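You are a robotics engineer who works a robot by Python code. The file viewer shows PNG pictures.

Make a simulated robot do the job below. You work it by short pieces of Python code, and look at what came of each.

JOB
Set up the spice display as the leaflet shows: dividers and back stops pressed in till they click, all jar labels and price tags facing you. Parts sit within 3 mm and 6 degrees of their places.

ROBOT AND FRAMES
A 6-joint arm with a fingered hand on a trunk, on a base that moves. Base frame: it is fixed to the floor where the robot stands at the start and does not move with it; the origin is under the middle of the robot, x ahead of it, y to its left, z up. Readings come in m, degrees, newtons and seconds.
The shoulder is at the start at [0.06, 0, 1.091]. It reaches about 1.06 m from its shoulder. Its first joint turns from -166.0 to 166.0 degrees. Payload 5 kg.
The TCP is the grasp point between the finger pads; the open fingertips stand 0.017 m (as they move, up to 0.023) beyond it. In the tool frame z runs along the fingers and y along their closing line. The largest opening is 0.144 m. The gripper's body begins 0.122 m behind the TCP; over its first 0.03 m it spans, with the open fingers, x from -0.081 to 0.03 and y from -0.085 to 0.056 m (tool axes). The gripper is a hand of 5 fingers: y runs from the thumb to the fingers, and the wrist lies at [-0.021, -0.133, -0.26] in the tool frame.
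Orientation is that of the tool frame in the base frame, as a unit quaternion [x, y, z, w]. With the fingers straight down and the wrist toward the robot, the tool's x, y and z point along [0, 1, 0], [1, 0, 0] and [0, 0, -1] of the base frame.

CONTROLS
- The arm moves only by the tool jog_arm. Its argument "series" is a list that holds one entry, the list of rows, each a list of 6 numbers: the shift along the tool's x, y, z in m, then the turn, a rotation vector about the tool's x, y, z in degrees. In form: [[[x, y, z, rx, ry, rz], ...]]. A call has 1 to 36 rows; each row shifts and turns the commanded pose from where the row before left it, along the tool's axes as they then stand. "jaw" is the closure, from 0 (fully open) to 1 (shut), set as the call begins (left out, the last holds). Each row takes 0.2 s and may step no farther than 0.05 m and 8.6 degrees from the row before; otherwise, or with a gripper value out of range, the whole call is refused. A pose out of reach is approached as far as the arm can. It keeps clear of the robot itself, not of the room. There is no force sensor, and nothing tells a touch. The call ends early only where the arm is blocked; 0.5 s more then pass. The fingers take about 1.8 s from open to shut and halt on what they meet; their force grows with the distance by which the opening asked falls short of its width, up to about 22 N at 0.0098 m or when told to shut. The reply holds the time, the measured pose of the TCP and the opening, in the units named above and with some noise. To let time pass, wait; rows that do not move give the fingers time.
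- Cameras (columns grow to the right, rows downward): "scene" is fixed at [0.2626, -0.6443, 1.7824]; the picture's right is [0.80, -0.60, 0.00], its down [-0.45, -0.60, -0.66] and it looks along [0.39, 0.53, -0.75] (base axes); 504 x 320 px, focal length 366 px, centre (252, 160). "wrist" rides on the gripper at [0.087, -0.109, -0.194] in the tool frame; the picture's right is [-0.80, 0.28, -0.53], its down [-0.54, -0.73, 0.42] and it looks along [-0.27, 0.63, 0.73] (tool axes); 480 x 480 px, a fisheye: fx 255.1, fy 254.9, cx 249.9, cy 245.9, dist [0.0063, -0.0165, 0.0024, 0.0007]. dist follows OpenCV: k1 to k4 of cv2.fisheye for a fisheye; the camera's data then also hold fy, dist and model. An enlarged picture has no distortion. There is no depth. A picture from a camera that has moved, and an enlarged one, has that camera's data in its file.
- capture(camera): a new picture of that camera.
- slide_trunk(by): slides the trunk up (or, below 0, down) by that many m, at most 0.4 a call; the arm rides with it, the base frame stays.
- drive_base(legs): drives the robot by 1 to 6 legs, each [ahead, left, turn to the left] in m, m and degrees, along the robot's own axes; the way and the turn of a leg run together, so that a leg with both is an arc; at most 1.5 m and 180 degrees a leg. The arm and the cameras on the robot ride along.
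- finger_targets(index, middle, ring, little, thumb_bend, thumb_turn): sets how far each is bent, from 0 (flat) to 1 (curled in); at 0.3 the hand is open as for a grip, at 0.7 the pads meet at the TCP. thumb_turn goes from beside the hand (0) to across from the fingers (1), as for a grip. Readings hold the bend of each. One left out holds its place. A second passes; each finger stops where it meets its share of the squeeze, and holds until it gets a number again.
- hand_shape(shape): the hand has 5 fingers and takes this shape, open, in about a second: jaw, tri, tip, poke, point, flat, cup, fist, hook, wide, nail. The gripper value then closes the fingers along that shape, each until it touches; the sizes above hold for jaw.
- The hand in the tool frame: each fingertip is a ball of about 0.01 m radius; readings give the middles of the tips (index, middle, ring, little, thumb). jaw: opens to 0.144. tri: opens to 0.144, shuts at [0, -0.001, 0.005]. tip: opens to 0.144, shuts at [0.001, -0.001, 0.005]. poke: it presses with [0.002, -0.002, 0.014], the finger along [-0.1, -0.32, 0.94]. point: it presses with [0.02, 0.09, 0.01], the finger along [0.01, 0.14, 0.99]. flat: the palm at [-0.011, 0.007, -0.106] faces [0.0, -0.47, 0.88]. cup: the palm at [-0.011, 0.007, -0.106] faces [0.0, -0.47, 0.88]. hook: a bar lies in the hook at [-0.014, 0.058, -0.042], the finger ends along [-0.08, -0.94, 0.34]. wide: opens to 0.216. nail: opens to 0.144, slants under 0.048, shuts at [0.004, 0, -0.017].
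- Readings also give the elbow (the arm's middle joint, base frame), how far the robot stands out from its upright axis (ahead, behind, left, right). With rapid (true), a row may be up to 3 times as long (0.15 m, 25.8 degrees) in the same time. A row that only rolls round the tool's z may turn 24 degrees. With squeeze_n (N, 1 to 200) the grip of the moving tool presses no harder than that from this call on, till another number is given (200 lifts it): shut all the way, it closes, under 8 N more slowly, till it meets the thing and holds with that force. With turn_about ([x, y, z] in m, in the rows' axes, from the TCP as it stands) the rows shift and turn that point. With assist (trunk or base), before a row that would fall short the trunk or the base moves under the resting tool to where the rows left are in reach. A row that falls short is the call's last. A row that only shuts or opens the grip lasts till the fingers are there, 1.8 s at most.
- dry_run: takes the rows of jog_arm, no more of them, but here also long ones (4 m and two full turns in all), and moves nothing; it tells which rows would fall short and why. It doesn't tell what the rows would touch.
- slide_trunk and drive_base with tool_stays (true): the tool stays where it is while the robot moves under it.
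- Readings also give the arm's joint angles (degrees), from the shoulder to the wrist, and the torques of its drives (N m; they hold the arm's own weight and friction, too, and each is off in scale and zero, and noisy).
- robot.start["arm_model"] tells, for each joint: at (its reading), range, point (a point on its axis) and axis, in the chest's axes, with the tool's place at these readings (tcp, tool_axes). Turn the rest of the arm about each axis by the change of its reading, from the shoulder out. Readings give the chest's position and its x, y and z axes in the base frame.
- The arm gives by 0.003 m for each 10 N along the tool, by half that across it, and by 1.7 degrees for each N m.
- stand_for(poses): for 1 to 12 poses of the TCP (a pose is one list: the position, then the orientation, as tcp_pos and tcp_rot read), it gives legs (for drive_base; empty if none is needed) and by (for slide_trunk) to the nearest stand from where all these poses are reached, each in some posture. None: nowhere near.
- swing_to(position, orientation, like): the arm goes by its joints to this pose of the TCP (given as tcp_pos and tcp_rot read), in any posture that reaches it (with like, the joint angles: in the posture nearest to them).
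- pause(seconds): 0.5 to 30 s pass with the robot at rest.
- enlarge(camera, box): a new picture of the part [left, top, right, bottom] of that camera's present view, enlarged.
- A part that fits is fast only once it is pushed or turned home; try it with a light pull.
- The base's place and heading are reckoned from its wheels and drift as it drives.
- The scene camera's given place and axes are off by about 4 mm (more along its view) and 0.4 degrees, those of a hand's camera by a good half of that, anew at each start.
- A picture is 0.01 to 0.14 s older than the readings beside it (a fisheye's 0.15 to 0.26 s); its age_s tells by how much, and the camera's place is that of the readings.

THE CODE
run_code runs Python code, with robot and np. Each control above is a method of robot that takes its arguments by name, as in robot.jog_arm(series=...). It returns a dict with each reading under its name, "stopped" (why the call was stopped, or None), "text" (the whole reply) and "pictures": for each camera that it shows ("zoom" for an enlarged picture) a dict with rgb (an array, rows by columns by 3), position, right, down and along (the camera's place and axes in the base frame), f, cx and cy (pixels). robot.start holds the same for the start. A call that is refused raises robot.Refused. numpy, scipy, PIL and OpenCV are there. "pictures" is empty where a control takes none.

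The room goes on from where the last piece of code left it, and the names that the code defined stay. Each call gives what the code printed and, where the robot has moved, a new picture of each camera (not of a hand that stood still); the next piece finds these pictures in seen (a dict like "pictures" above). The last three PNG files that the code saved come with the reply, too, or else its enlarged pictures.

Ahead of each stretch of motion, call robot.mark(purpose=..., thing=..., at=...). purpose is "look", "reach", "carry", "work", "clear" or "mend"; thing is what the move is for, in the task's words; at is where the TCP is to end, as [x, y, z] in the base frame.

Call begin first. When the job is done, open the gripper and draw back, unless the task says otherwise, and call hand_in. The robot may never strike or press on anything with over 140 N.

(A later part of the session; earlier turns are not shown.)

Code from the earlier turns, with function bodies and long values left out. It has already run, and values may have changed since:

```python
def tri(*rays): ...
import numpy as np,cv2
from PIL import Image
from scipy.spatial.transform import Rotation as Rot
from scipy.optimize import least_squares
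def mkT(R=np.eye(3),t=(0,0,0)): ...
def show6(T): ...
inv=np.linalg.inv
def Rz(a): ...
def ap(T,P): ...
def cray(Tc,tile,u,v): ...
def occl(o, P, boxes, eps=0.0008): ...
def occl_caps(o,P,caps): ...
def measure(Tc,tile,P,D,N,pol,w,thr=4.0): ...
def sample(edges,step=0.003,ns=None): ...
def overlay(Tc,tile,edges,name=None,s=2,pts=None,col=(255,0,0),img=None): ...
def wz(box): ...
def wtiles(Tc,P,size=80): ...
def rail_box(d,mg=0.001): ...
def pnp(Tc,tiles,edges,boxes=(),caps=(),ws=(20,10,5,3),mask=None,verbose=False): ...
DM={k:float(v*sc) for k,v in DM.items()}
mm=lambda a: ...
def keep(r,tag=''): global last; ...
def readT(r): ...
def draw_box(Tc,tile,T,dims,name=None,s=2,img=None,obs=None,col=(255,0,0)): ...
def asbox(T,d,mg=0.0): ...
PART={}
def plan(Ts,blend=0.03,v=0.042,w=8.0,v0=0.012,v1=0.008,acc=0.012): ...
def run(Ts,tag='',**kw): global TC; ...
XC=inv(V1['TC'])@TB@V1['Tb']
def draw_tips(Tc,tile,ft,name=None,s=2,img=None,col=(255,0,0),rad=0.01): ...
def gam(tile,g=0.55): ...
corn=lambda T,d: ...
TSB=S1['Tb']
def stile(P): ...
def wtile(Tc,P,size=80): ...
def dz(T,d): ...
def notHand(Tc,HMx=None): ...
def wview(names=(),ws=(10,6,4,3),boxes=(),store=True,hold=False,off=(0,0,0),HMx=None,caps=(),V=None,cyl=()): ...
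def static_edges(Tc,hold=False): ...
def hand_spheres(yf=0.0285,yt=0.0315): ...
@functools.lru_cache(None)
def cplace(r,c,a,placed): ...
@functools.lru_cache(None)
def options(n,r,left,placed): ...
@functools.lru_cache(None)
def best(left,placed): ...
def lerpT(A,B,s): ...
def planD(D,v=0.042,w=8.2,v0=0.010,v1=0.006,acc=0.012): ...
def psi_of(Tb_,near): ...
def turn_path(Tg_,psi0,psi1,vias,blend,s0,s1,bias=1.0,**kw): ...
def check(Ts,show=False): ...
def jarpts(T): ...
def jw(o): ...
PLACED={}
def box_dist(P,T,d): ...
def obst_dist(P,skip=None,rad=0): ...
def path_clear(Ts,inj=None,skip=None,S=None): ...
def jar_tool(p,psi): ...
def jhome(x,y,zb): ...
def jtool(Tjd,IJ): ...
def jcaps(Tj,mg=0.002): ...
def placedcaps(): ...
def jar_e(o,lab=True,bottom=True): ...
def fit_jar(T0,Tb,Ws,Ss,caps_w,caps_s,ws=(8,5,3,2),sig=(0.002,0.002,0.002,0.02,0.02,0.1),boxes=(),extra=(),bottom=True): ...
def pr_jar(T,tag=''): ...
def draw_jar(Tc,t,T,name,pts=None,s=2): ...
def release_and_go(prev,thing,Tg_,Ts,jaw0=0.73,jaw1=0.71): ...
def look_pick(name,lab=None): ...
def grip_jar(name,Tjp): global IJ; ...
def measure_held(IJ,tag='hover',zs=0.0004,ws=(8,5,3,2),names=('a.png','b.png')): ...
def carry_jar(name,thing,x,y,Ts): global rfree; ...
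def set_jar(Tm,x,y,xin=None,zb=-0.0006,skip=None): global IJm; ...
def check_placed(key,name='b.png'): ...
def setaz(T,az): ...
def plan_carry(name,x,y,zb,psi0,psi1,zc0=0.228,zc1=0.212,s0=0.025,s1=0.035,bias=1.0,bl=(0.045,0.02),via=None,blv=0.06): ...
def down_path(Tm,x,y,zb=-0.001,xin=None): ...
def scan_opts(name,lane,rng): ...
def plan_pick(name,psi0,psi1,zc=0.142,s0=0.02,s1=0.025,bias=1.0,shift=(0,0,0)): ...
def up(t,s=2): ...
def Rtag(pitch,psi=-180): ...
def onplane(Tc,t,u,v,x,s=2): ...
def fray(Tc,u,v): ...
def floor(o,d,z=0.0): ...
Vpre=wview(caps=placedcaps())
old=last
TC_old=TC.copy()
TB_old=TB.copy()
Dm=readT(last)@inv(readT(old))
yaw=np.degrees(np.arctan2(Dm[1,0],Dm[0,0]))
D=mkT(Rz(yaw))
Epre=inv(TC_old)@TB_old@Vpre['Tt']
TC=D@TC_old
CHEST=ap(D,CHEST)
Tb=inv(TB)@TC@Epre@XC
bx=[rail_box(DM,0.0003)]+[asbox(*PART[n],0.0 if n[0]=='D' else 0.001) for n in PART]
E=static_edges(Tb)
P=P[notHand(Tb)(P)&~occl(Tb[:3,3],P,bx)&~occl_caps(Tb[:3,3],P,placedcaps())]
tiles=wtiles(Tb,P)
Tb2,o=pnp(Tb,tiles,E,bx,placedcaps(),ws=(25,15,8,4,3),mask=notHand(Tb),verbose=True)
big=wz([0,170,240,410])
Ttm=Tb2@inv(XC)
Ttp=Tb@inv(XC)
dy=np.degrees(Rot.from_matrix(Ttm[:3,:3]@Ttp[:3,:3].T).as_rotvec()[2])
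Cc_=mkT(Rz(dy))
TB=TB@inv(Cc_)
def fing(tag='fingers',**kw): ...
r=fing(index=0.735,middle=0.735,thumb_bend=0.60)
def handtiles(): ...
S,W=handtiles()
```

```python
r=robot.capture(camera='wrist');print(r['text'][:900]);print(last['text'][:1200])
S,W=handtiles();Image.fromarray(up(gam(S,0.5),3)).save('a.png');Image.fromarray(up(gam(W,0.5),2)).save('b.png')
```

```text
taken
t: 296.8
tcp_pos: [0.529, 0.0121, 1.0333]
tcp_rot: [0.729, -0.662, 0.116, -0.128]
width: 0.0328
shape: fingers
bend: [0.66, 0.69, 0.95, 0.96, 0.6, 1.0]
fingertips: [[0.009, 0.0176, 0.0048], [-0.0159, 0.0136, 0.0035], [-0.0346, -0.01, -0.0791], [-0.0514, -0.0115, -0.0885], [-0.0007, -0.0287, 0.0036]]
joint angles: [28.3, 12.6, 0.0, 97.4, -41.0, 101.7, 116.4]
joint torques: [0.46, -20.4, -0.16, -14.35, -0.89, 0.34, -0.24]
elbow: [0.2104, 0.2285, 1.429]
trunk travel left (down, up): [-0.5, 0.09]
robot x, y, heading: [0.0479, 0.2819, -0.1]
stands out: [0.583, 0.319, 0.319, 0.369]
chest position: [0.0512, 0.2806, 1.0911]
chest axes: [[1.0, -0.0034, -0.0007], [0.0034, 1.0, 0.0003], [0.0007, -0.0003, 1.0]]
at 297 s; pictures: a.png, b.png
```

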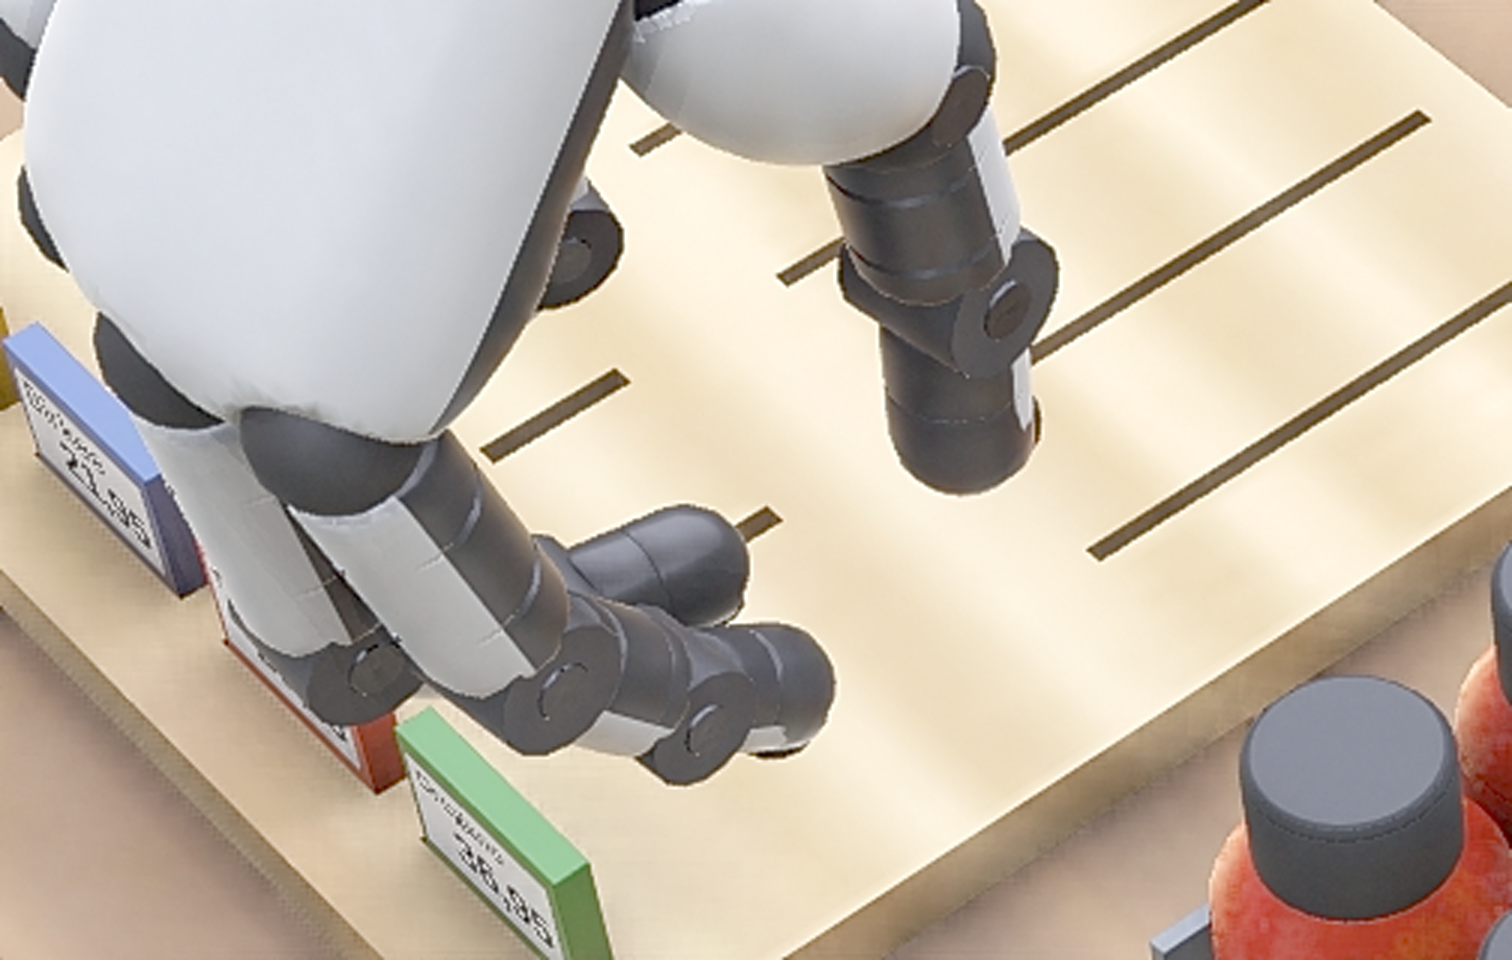

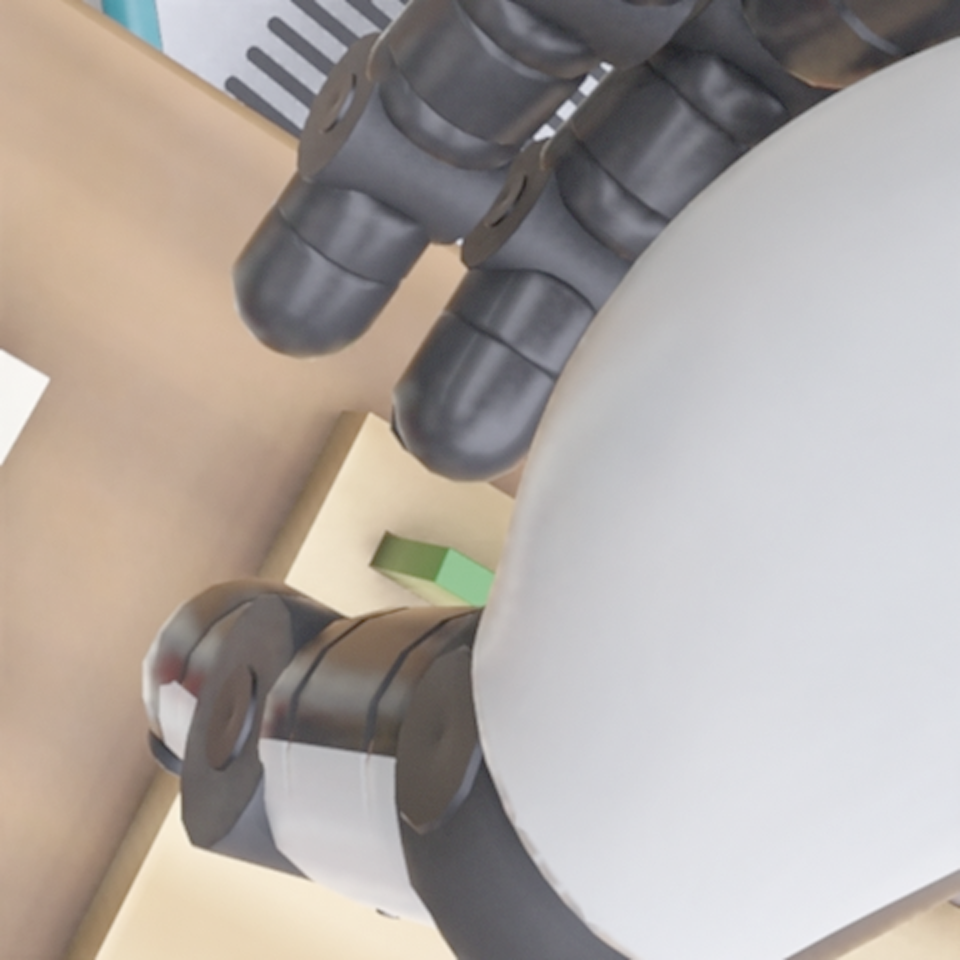

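```python
Tt=inv(TB)@TC@inv(TC)@TB@Ttm
ft=np.array(last['fingertips'])[[0,1,4]]
draw_tips(XC,gam(W,0.5),ft,'b.png',2,rad=0.0095);draw_tips(inv(Ttm)@TSB,gam(S,0.5),ft,'a.png',3,rad=0.0095)
```

```text
at 297 s; pictures: b.png, a.png
```

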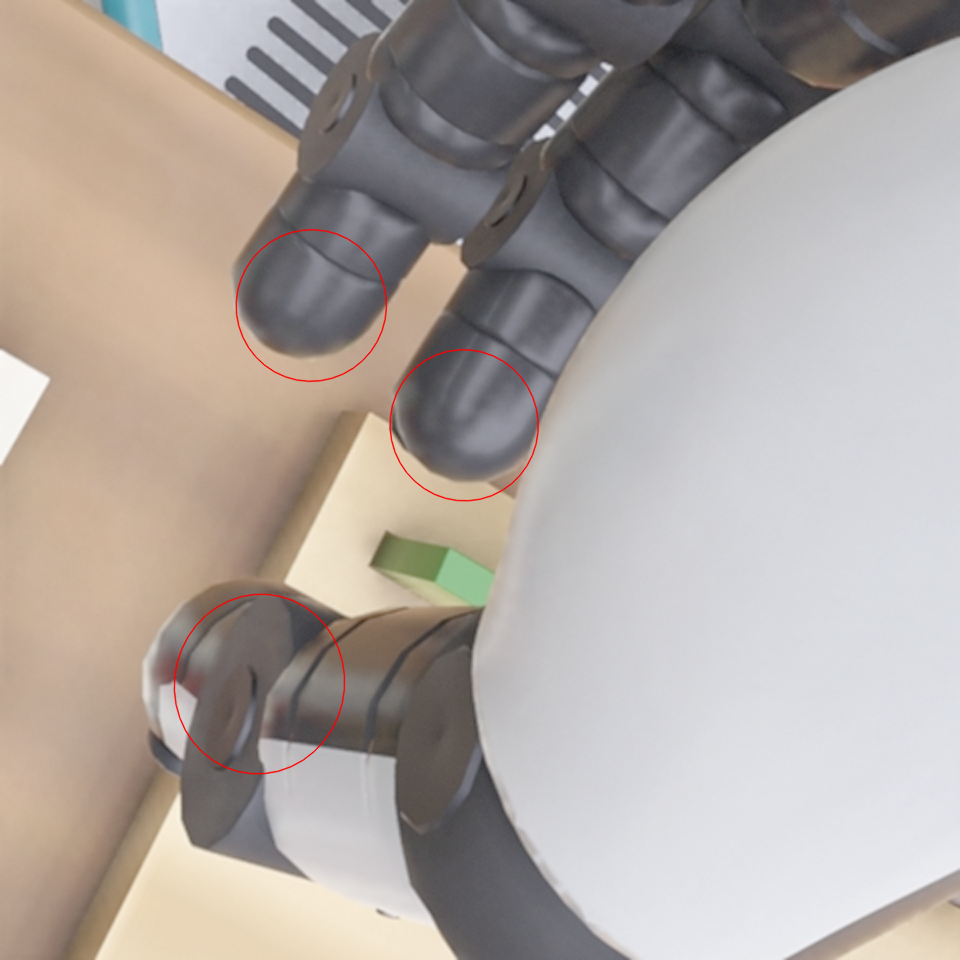

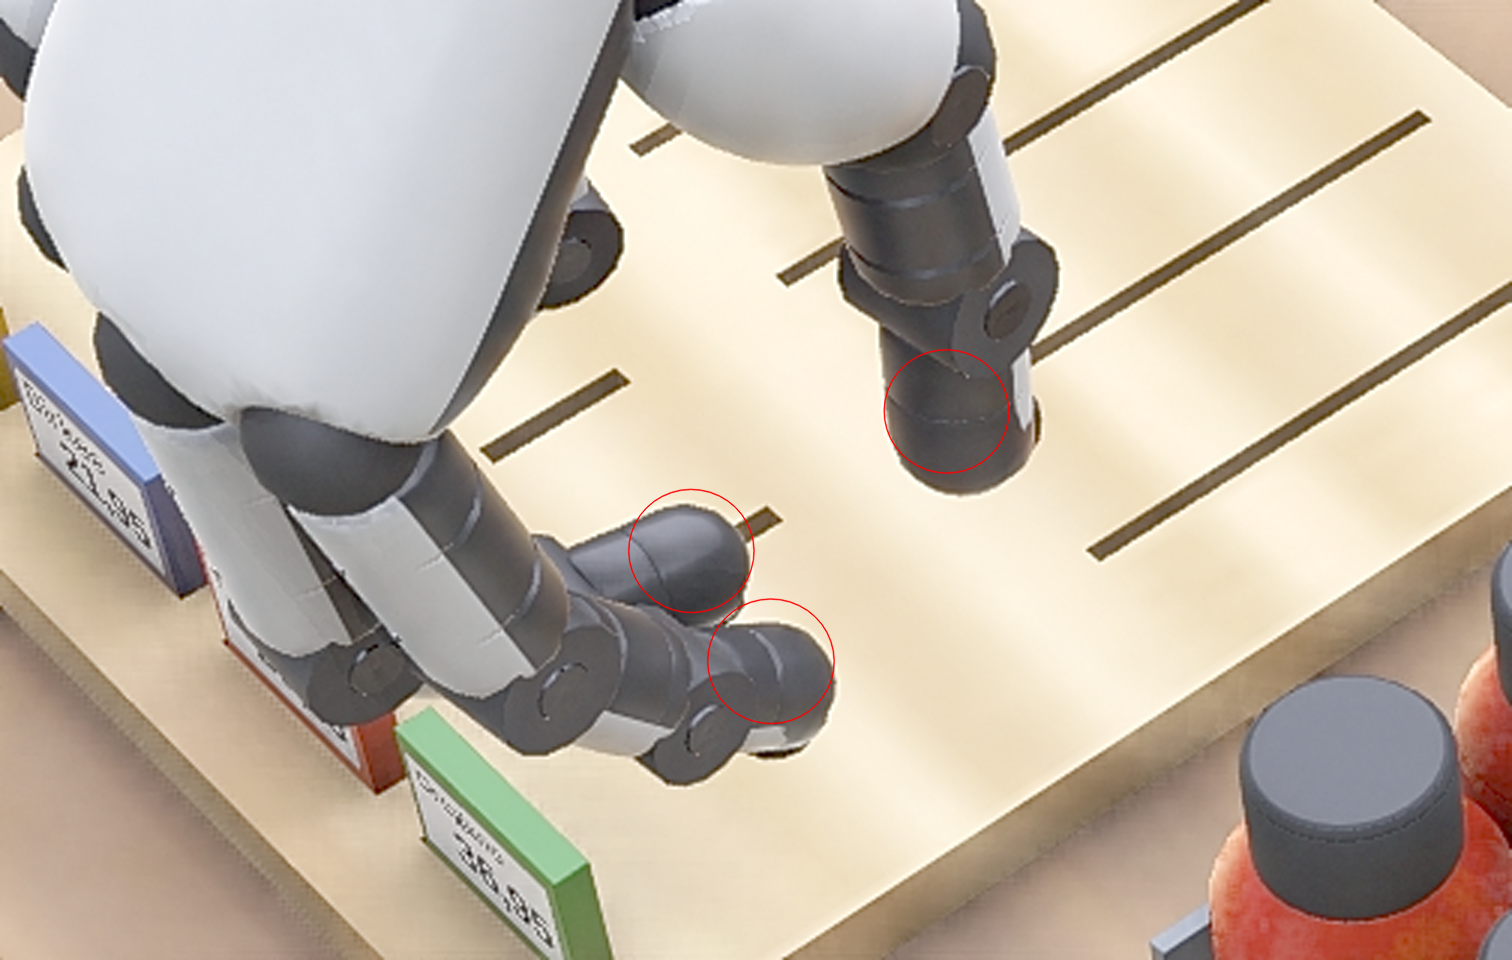

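```python
def tool_thumb(pB,pitch,ct,psi=-180):
    R=Rtag(pitch,psi);return TB@mkT(R,np.array(pB)-R@np.array(ct))
CT=np.array([0,-0.0305,0.005])
Th_=tool_thumb((-0.0745,0.308,0.018+0.024),18,CT)
A=inv(TB)@TC;G_=inv(TB)@Th_
Ts=plan([TC,TB@mkT(G_[:3,:3],[G_[0,3],0.29,0.10]),Th_],blend=0.04,v=0.04,v0=0.01,v1=0.008);Ts+=[Ts[-1]]*2
path_clear(Ts,None,None,hand_spheres(0.014,0.031));assert check(Ts,True)
robot.mark(purpose='reach',thing='red price tag',at=[float(x) for x in dz(Th_,-0.028)[:3,3]])
run(Ts,'reach',squeeze_n=200);print(last['bend'],last['fingertips'],last['shape'])
S,W=handtiles();Image.fromarray(up(gam(S,0.5),3)).save('a.png');Image.fromarray(up(gam(W,0.5),2)).save('b.png')
```

```text
hand 62pRf 66pRf 77pRf 91tG 77tG 61tR 42tR 25tR 15tR 10tR 10tR 10tR
rows 12 end [ 10.   9. 122. -28.  80. 144.] max step [4. 2. 4. 2. 4. 4.] min|j5| 80.0 elbow 97.0 122.0 err 0.0
every row is in reach
[([-84.0, 151.0, 161.0], -180), ([-87.0, 168.0, 153.0], -180), ([-90.0, 192.0, 143.0], -180), ([-95.0, 223.0, 129.0], -180), ([-100.0, 256.0, 115.0], -180), ([-104.0, 282.0, 98.0], -180), ([-105.0, 296.0, 77.0], -180), ([-105.0, 302.0, 59.0], -180), ([-105.0, 306.0, 45.0], -180), ([-105.0, 308.0, 37.0], -180), ([-105.0, 308.0, 37.0], -180), ([-105.0, 308.0, 37.0], -180)]
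reach t 299.9 stopped None read-cmd(tool) [ 0.8   1.19 -0.02  0.03 -0.06  0.26] w 0.0151 q [ 10.7   9.2 121.7 -28.3  79.7 143.7] chest z 1.091
[0.73, 0.73, 0.95, 0.96, 0.6, 1.0] [[0.0072, -0.0001, -0.0001], [-0.0147, 0.0016, -0.0016], [-0.0346, -0.01, -0.0791], [-0.0514, -0.0115, -0.0885], [0.0005, -0.029, 0.0034]] fingers
at 300 s; pictures: scene, wrist, a.png, b.png
```

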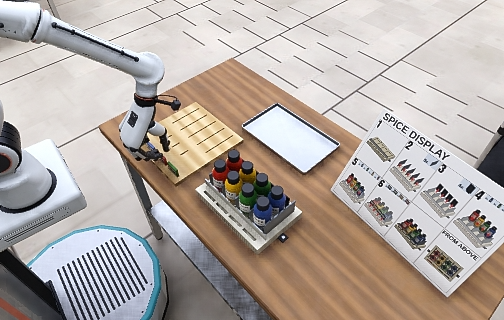

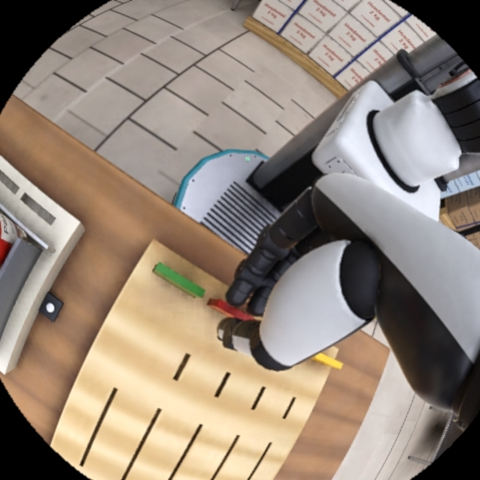

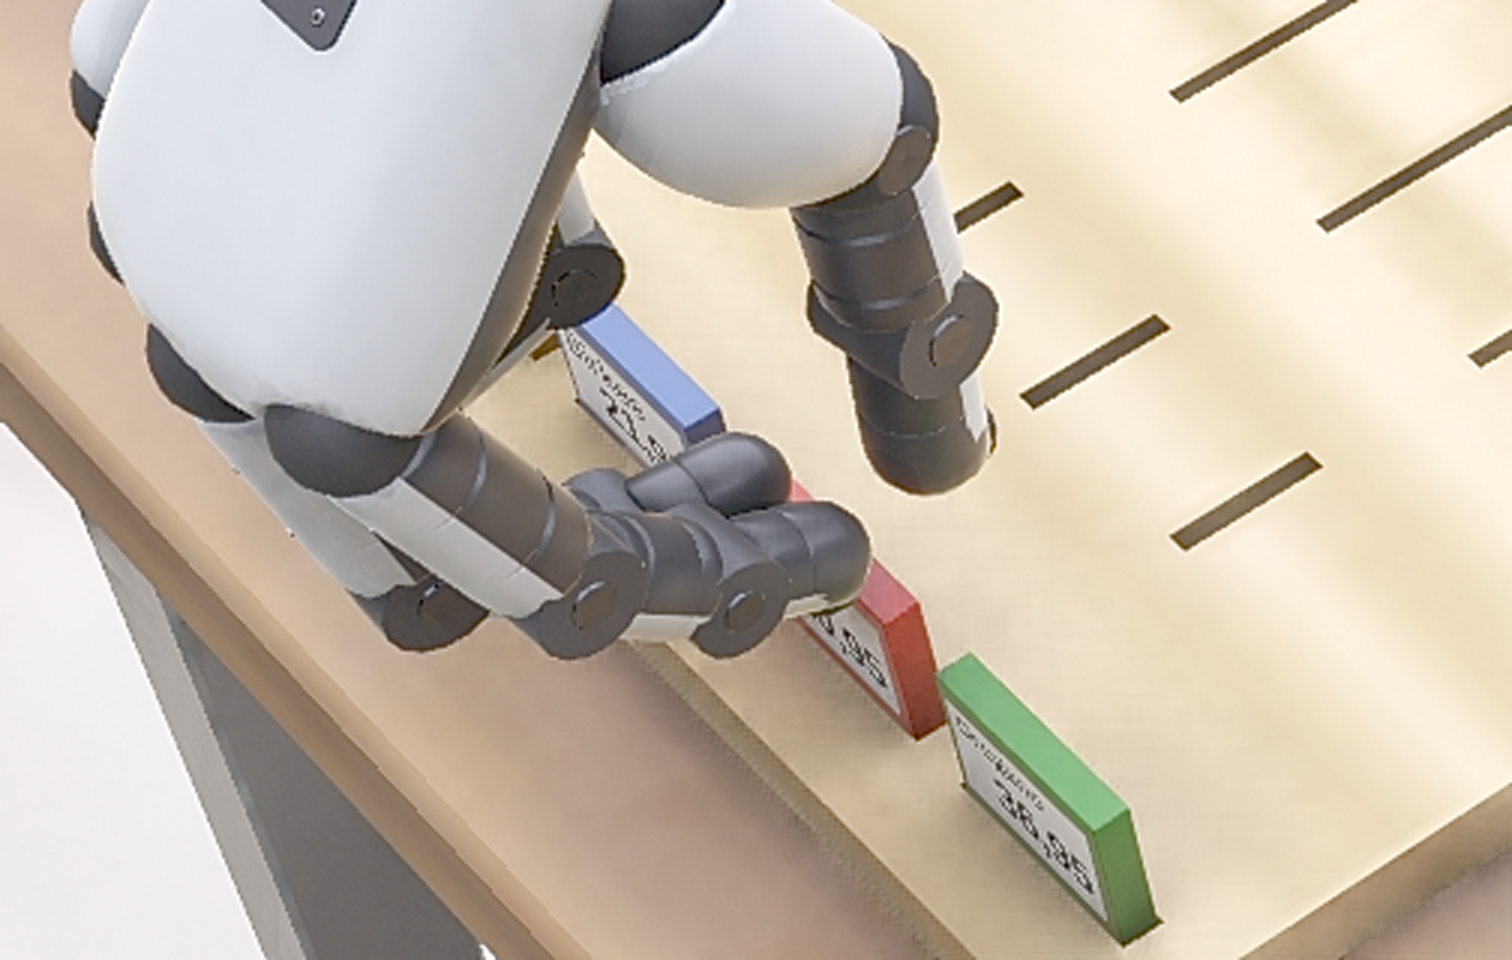

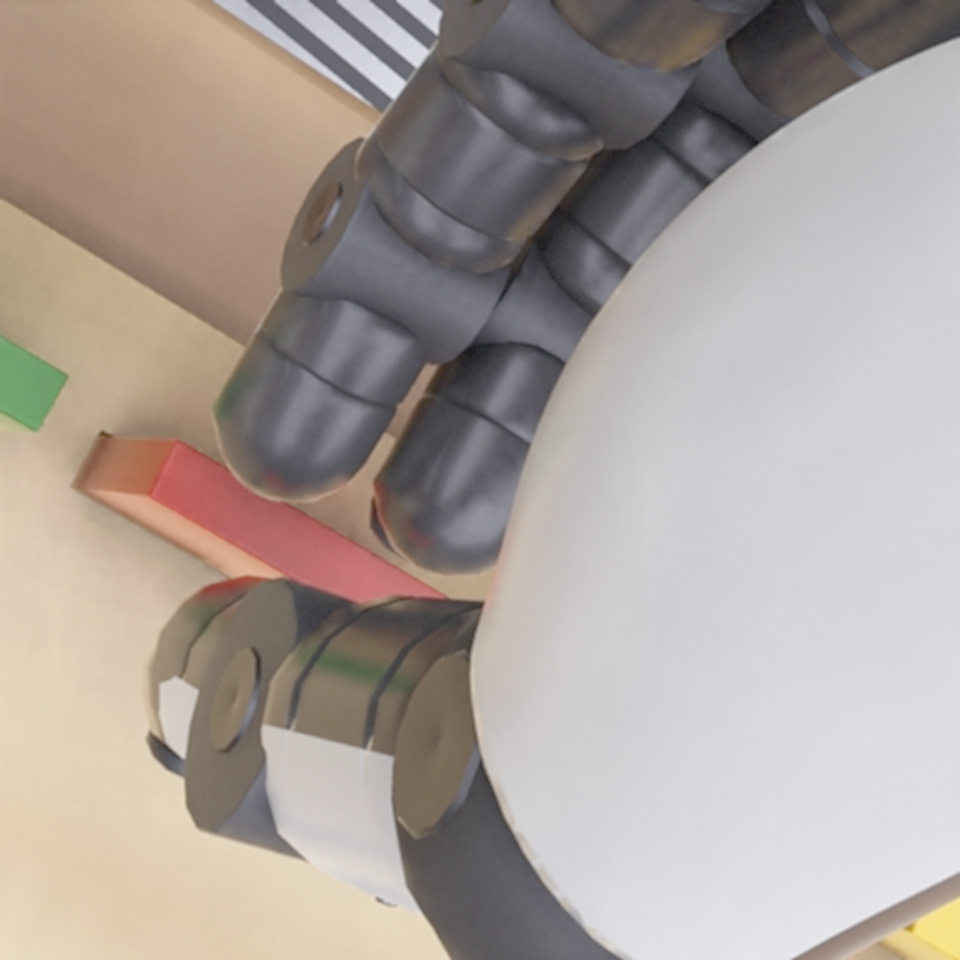

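```python
HP2=np.array([[228,275],[240,250],[262,220],[300,198],[313,186],[318,177],[332,172],[360,174],[400,194],[440,215],[480,240],[480,425],[455,410],[420,395],[385,345],[372,320],[350,328],[310,343],[285,352],[268,350],[254,338],[236,328],[222,315],[225,303],[240,297],[228,288]])
m_=np.zeros((480,480),np.uint8)
cv2.fillPoly(m_,[np.array([[224,293],[236,267],[256,237],[285,208],[312,186],[318,175],[335,171],[362,175],[402,195],[480,238],[480,440],[455,412],[420,395],[385,345],[372,320],[350,336],[315,358],[285,372],[265,371],[250,357],[222,347],[216,328],[224,316],[250,315],[245,305],[232,306]])],1)
HMT=cv2.dilate(m_,np.ones((7,7),np.uint8))
im=seen['wrist']['rgb'].copy();im[(HMT>0)&(cv2.erode(HMT,np.ones((3,3),np.uint8))==0)]=(255,0,0);Image.fromarray(cv2.resize(im,None,fx=2,fy=2)).save('c.png')
```

```text
at 300 s; pictures: c.png
```

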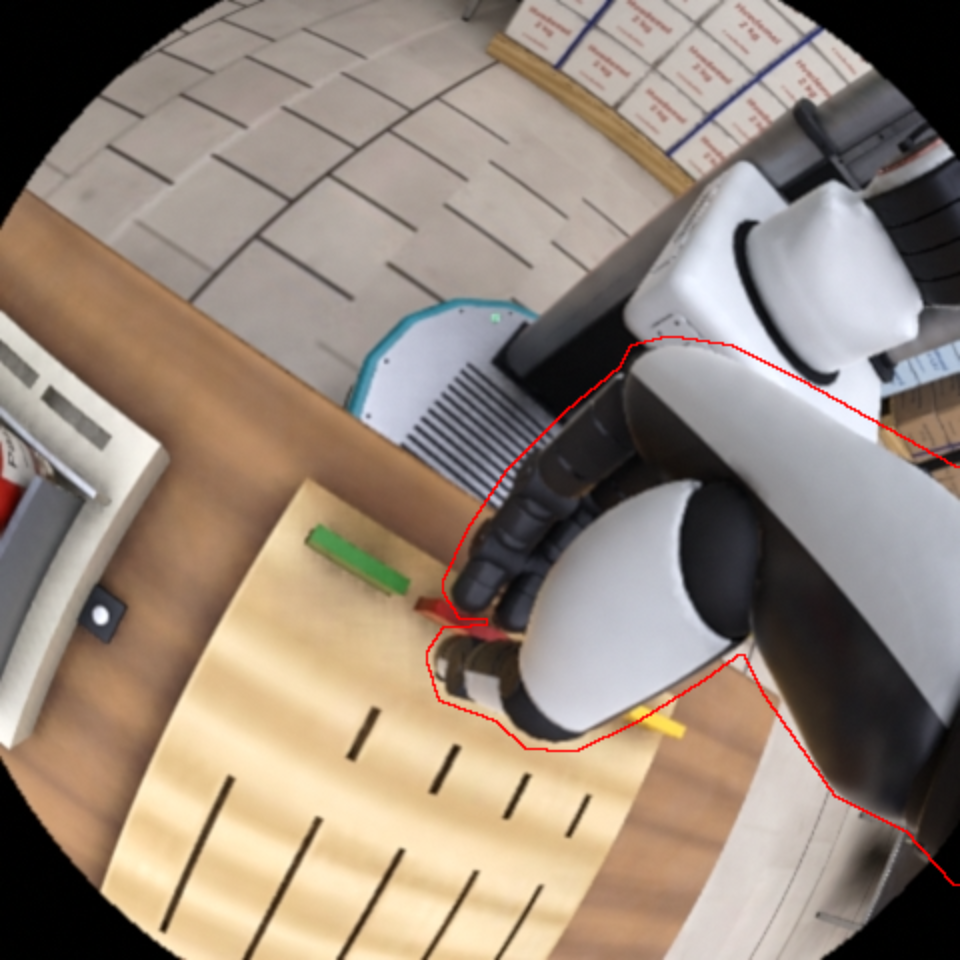

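```python
V=wview(hold=True,HMx=HMT,caps=placedcaps(),ws=(10,6,4,3))
Tt=V['Tt']
DT=np.array([0.05,0.008,0.032])
Wt=wtile(V['Tb'],np.vstack([corn(PART[n][0],DT) for n in ('tR','tG')]))
St=stile(np.array([[-0.095,0.29,0.01]]))
im=up(Wt,2)
for n in ('tR','tG'): im=draw_box(V['Tb'],Wt,PART[n][0],DT,None,2,img=im)
Image.fromarray(im).save('a.png')
def ballfit(c0,r0,views,ws=(12,6,4)):
    # views: (Tc in tool frame,tile,(angle range in image, deg))
    c=np.array(c0,float);r=r0
    for w in ws:
        obs=[]
        for Tc,t,(a0,a1) in views:
            d=c-Tc[:3,3];L=np.linalg.norm(d);d/=L;ex=Tc[:3,0]-d*(d@Tc[:3,0]);ex/=np.linalg.norm(ex);ey=np.cross(d,ex)
            a=np.radians(np.arange(a0,a1,5));N=np.outer(np.cos(a),ex)+np.outer(np.sin(a),ey);Dd=np.cross(d,N)
            i,m,n=measure(Tc,gam(t,0.5),c+r*N,Dd,-N,np.ones(len(a),int),w if t['f']<2000 else w/2,3.0)
            rays=np.c_[m,np.ones(len(m))]@Tc[:3,:3].T;rays/=np.linalg.norm(rays,axis=1)[:,None];obs.append((Tc[:3,3],rays))
        def f(x): return np.concatenate([np.linalg.norm(np.cross(x[:3]-o,rs),axis=1)-x[3] for o,rs in obs])*1000
        s=least_squares(f,np.r_[c,r],loss='soft_l1',f_scale=0.2,x_scale=1e-3);c=s.x[:3];r=s.x[3]
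    print('ball',mm(c),'r %.1f'%(r*1000),[len(o[1]) for o in obs],np.median(abs(s.fun)).round(2));return c,r
Ts_=inv(Tt)@TSB
ci,ri=ballfit([0.008,0.001,0.002],0.0095,[(XC,W,(10,190)),(Ts_,S,(-100,60))])
cm,rm=ballfit([-0.015,0.002,0.001],0.0095,[(XC,W,(70,200)),(Ts_,S,(-130,10))])
ct,rt=ballfit([0,-0.0305,0.005],0.0113,[(XC,W,(175,270)),(Ts_,S,(30,180))])
im=up(gam(W,0.5),2);im2=up(gam(S,0.5),3)
for c,r in ((ci,ri),(cm,rm),(ct,rt)): draw_tips(XC,W,[c],None,2,img=im,rad=r);draw_tips(Ts_,S,[c],None,3,img=im2,rad=r)
Image.fromarray(im).save('b.png');Image.fromarray(im2).save('c.png')
def t2(uvS,uvW): return tri(cray(Ts_,S,uvS[0]/3,uvS[1]/3),cray(XC,W,uvW[0]/2,uvW[1]/2))
print('IP',t2((950,343),(235,700)),'MP',t2((908,160),(435,742)),'DIP',t2((745,611),(322,213)))
```

```text
wrist pnp n 1602 med 0.26 inl 0.72 tool-cmd [ 1.21  0.17  0.77  0.08 -0.12  0.02] tiles 11
ball [ 7.6  0.4 -0.5] r 9.7 [36, 32] 0.11
ball [-14.6   2.   -1.9] r 10.1 [26, 22] 0.06
ball [  0.5 -28.8   4.6] r 11.0 [19, 30] 0.06
IP (array([ 0.0128, -0.0417, -0.0232]), [0.0, 0.0]) MP (array([ 0.0179, -0.0558, -0.0711]), [0.0003, 0.0003]) DIP (array([ 0.0197,  0.016 , -0.0159]), [0.0, 0.0])
at 300 s; pictures: a.png, b.png, c.png
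```

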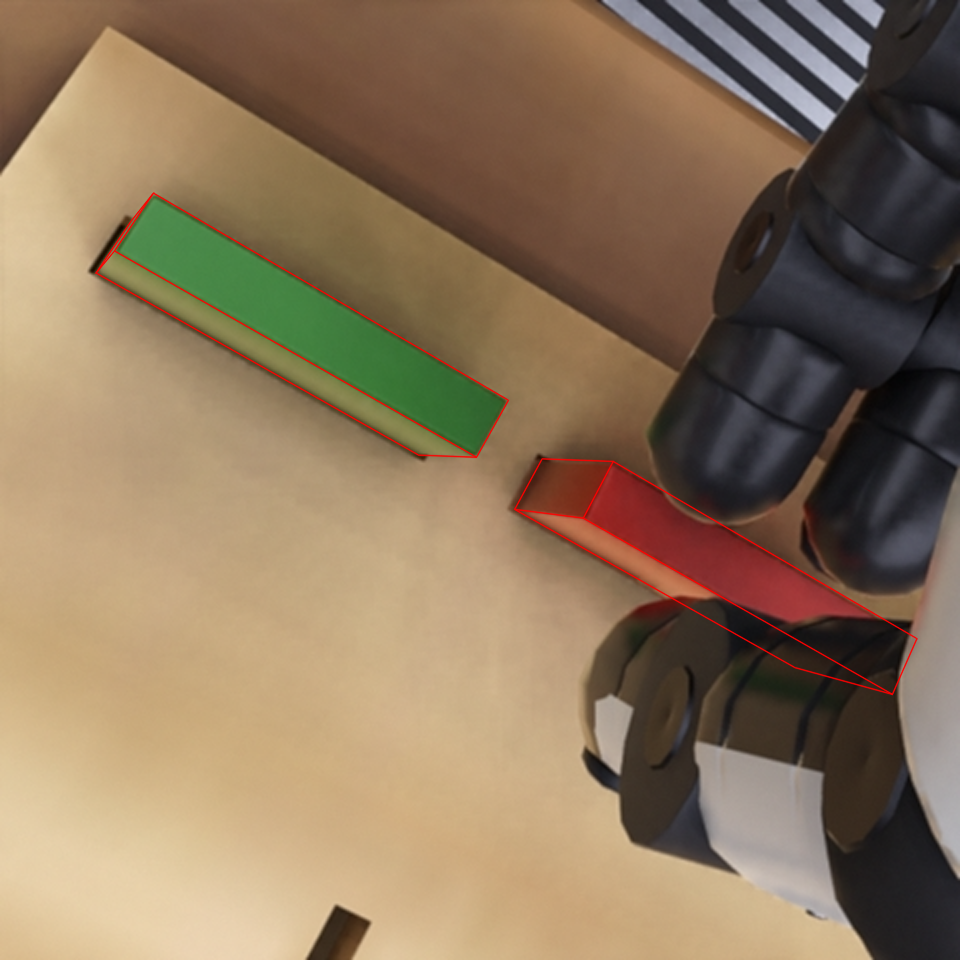

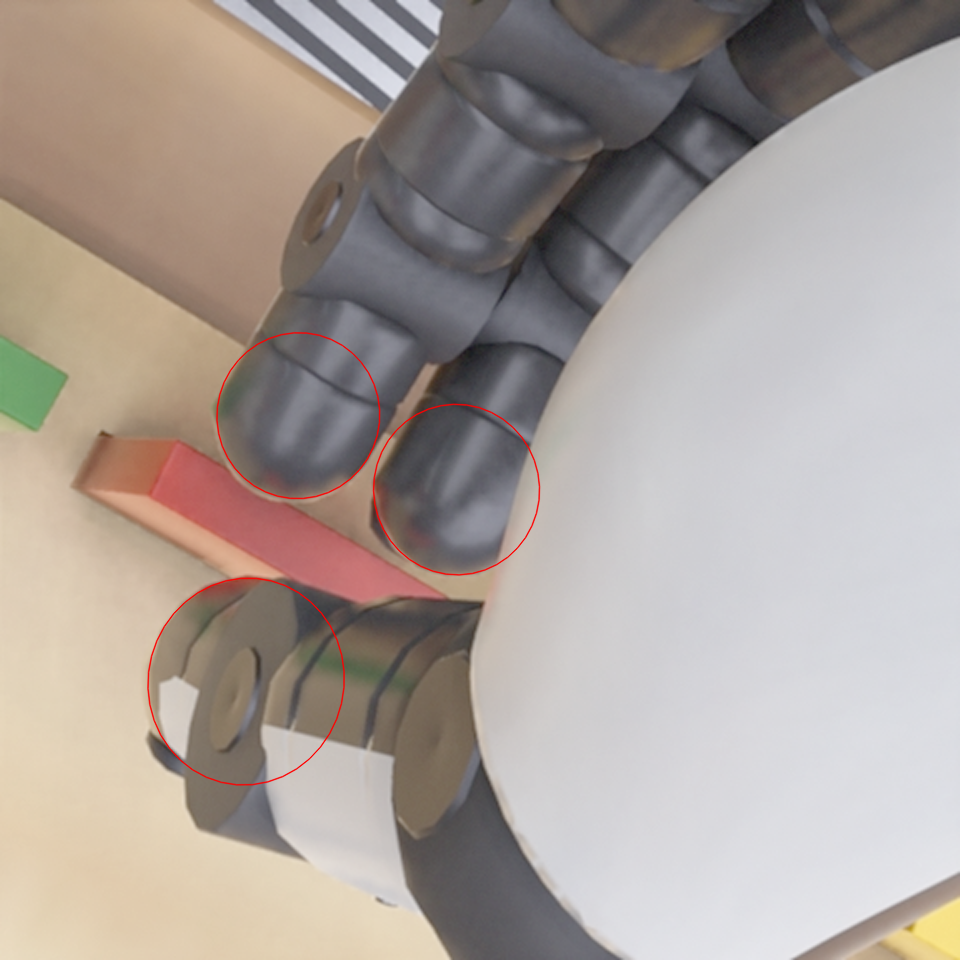

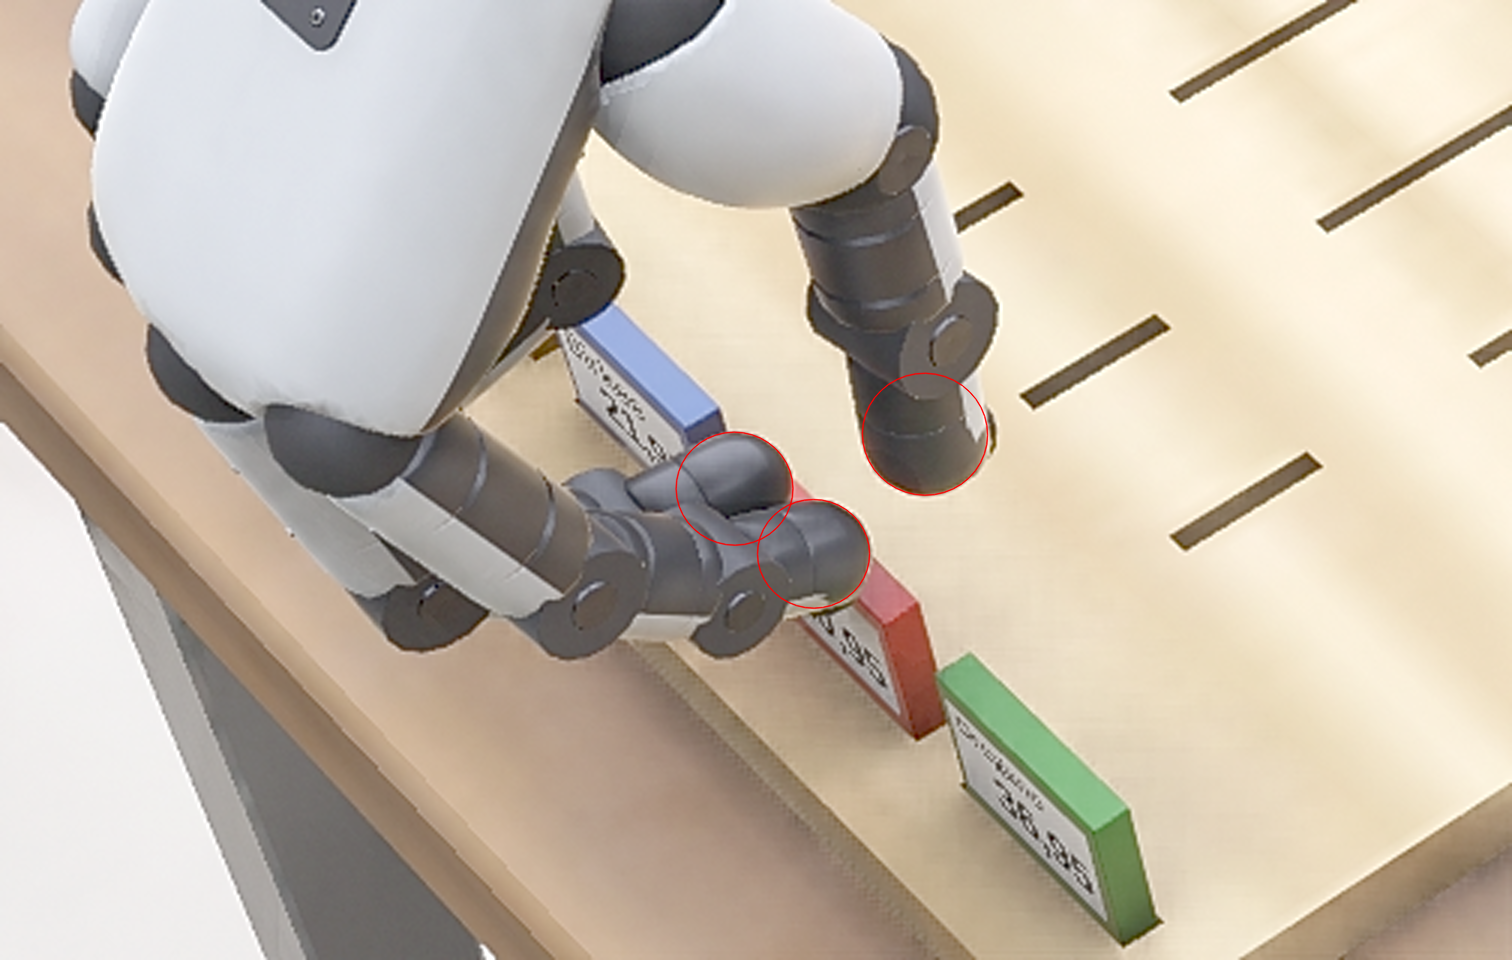

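```python
r=fing(index=0.757,middle=0.757,thumb_bend=0.555)
S,W=handtiles();Ts_=inv(Tt)@TSB;ft=np.array(last['fingertips'])
ci,ri=ballfit(ft[0],0.0097,[(XC,W,(10,190)),(Ts_,S,(-100,60))])
cm,rm=ballfit(ft[1],0.010,[(XC,W,(80,190)),(Ts_,S,(-130,10))])
ct,rt=ballfit(ft[4],0.011,[(XC,W,(175,270)),(Ts_,S,(30,180))])
im=up(gam(W,0.5),2);im2=up(gam(S,0.5),3)
for c,r in ((ci,ri),(cm,rm),(ct,rt)): draw_tips(XC,W,[c],None,2,img=im,rad=r);draw_tips(Ts_,S,[c],None,3,img=im2,rad=r)
Image.fromarray(im).save('b.png');Image.fromarray(im2).save('c.png')
```

```text
fingers t 300.8 None w 0.021 [0.75, 0.75, 0.95, 0.96, 0.6, 1.0] [[6.8, -5.8, -4.5], [-13.3, -2.9, -7.1], [-34.6, -10.0, -79.1], [-51.4, -11.5, -88.5], [-0.8, -38.3, 5.0]]
ball [ 8.4 -4.4 -5.3] r 10.1 [36, 32] 0.29
ball [-12.4  -4.8  -7.7] r 9.6 [20, 28] 0.08
ball [ -0.5 -38.9   6.1] r 10.4 [19, 30] 0.15
at 301 s; pictures: scene, wrist, b.png, c.png
```

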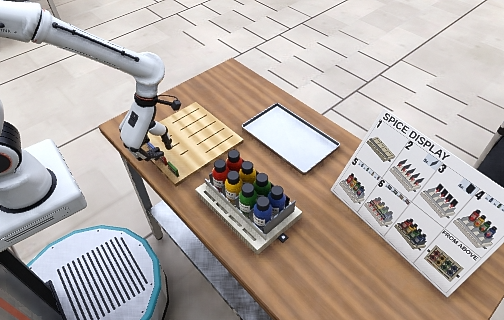

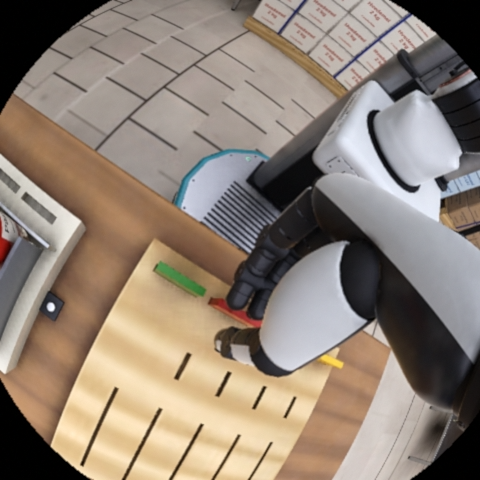

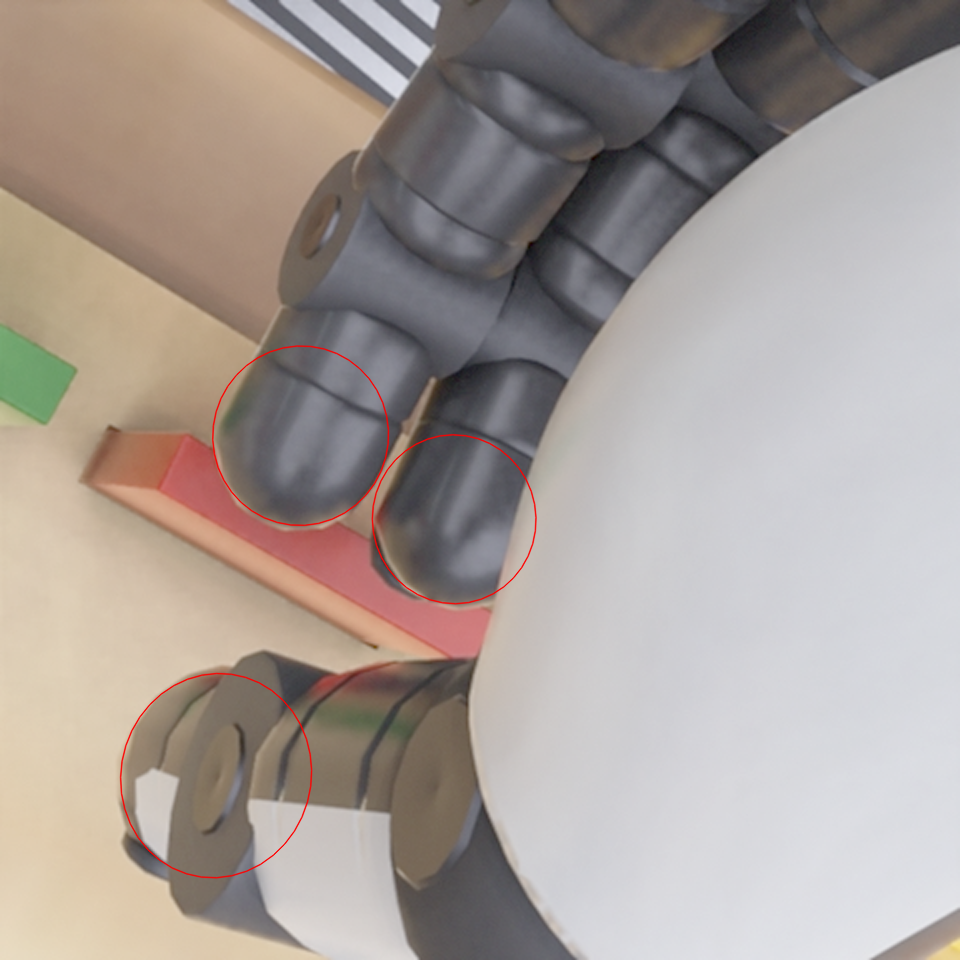

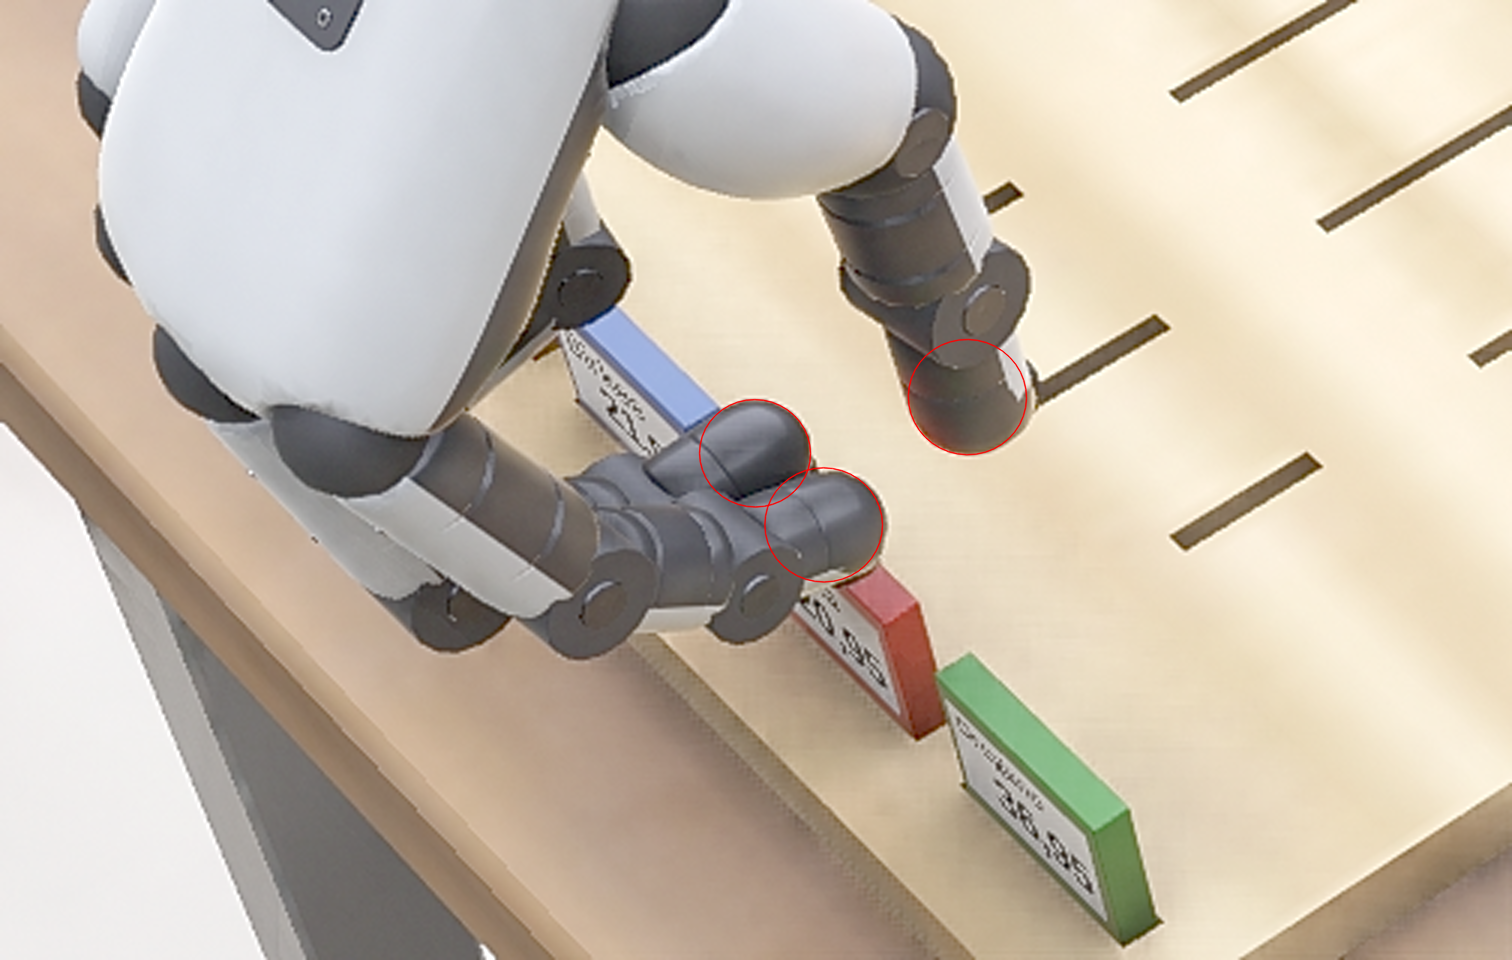

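```python
def balls(V,draw=True):
    S=stile(ap(V['Tt'],[[0,0,-0.015]]));W=wz([200,245,320,365]);Ts_=inv(V['Tt'])@TSB;ft=np.array(last['fingertips'])
    out=[ballfit(ft[0],0.0097,[(XC,W,(10,190)),(Ts_,S,(-100,60))]),ballfit(ft[1],0.010,[(XC,W,(80,190)),(Ts_,S,(-130,10))]),ballfit(ft[4],0.011,[(XC,W,(175,270)),(Ts_,S,(30,180))])]
    if draw:
        im=up(gam(W,0.5),2);im2=up(gam(S,0.5),3)
        for c,r in out: draw_tips(XC,W,[c],None,2,img=im,rad=r);draw_tips(Ts_,S,[c],None,3,img=im2,rad=r)
        Image.fromarray(im).save('b.png');Image.fromarray(im2).save('c.png')
    return out,S,W
V=wview(hold=True,HMx=HMT,caps=placedcaps(),ws=(10,6,4,3))
(bi,bm,bt),S,W=balls(V,False);Ts_=inv(V['Tt'])@TSB
print('IP',t2((984,308),(220,778)),'DIP',t2((757,594),(320,226)))
```

```text
wrist pnp n 1599 med 0.26 inl 0.72 tool-cmd [ 1.68 -0.75  1.63  0.08 -0.12  0.  ] tiles 11
ball [ 7.7 -4.2 -4.4] r 9.7 [36, 32] 0.05
ball [-14.   -3.6  -7. ] r 10.0 [22, 28] 0.08
ball [ -1.2 -38.9   5.1] r 11.2 [19, 30] 0.04
IP (array([ 0.0047, -0.0484, -0.0117]), [0.0007, 0.0007]) DIP (array([ 0.0143,  0.0153, -0.0079]), [0.0005, 0.0005])
at 301 s; pictures: 1303_zoom.png, 1304_zoom.png, 1305_zoom.png
```

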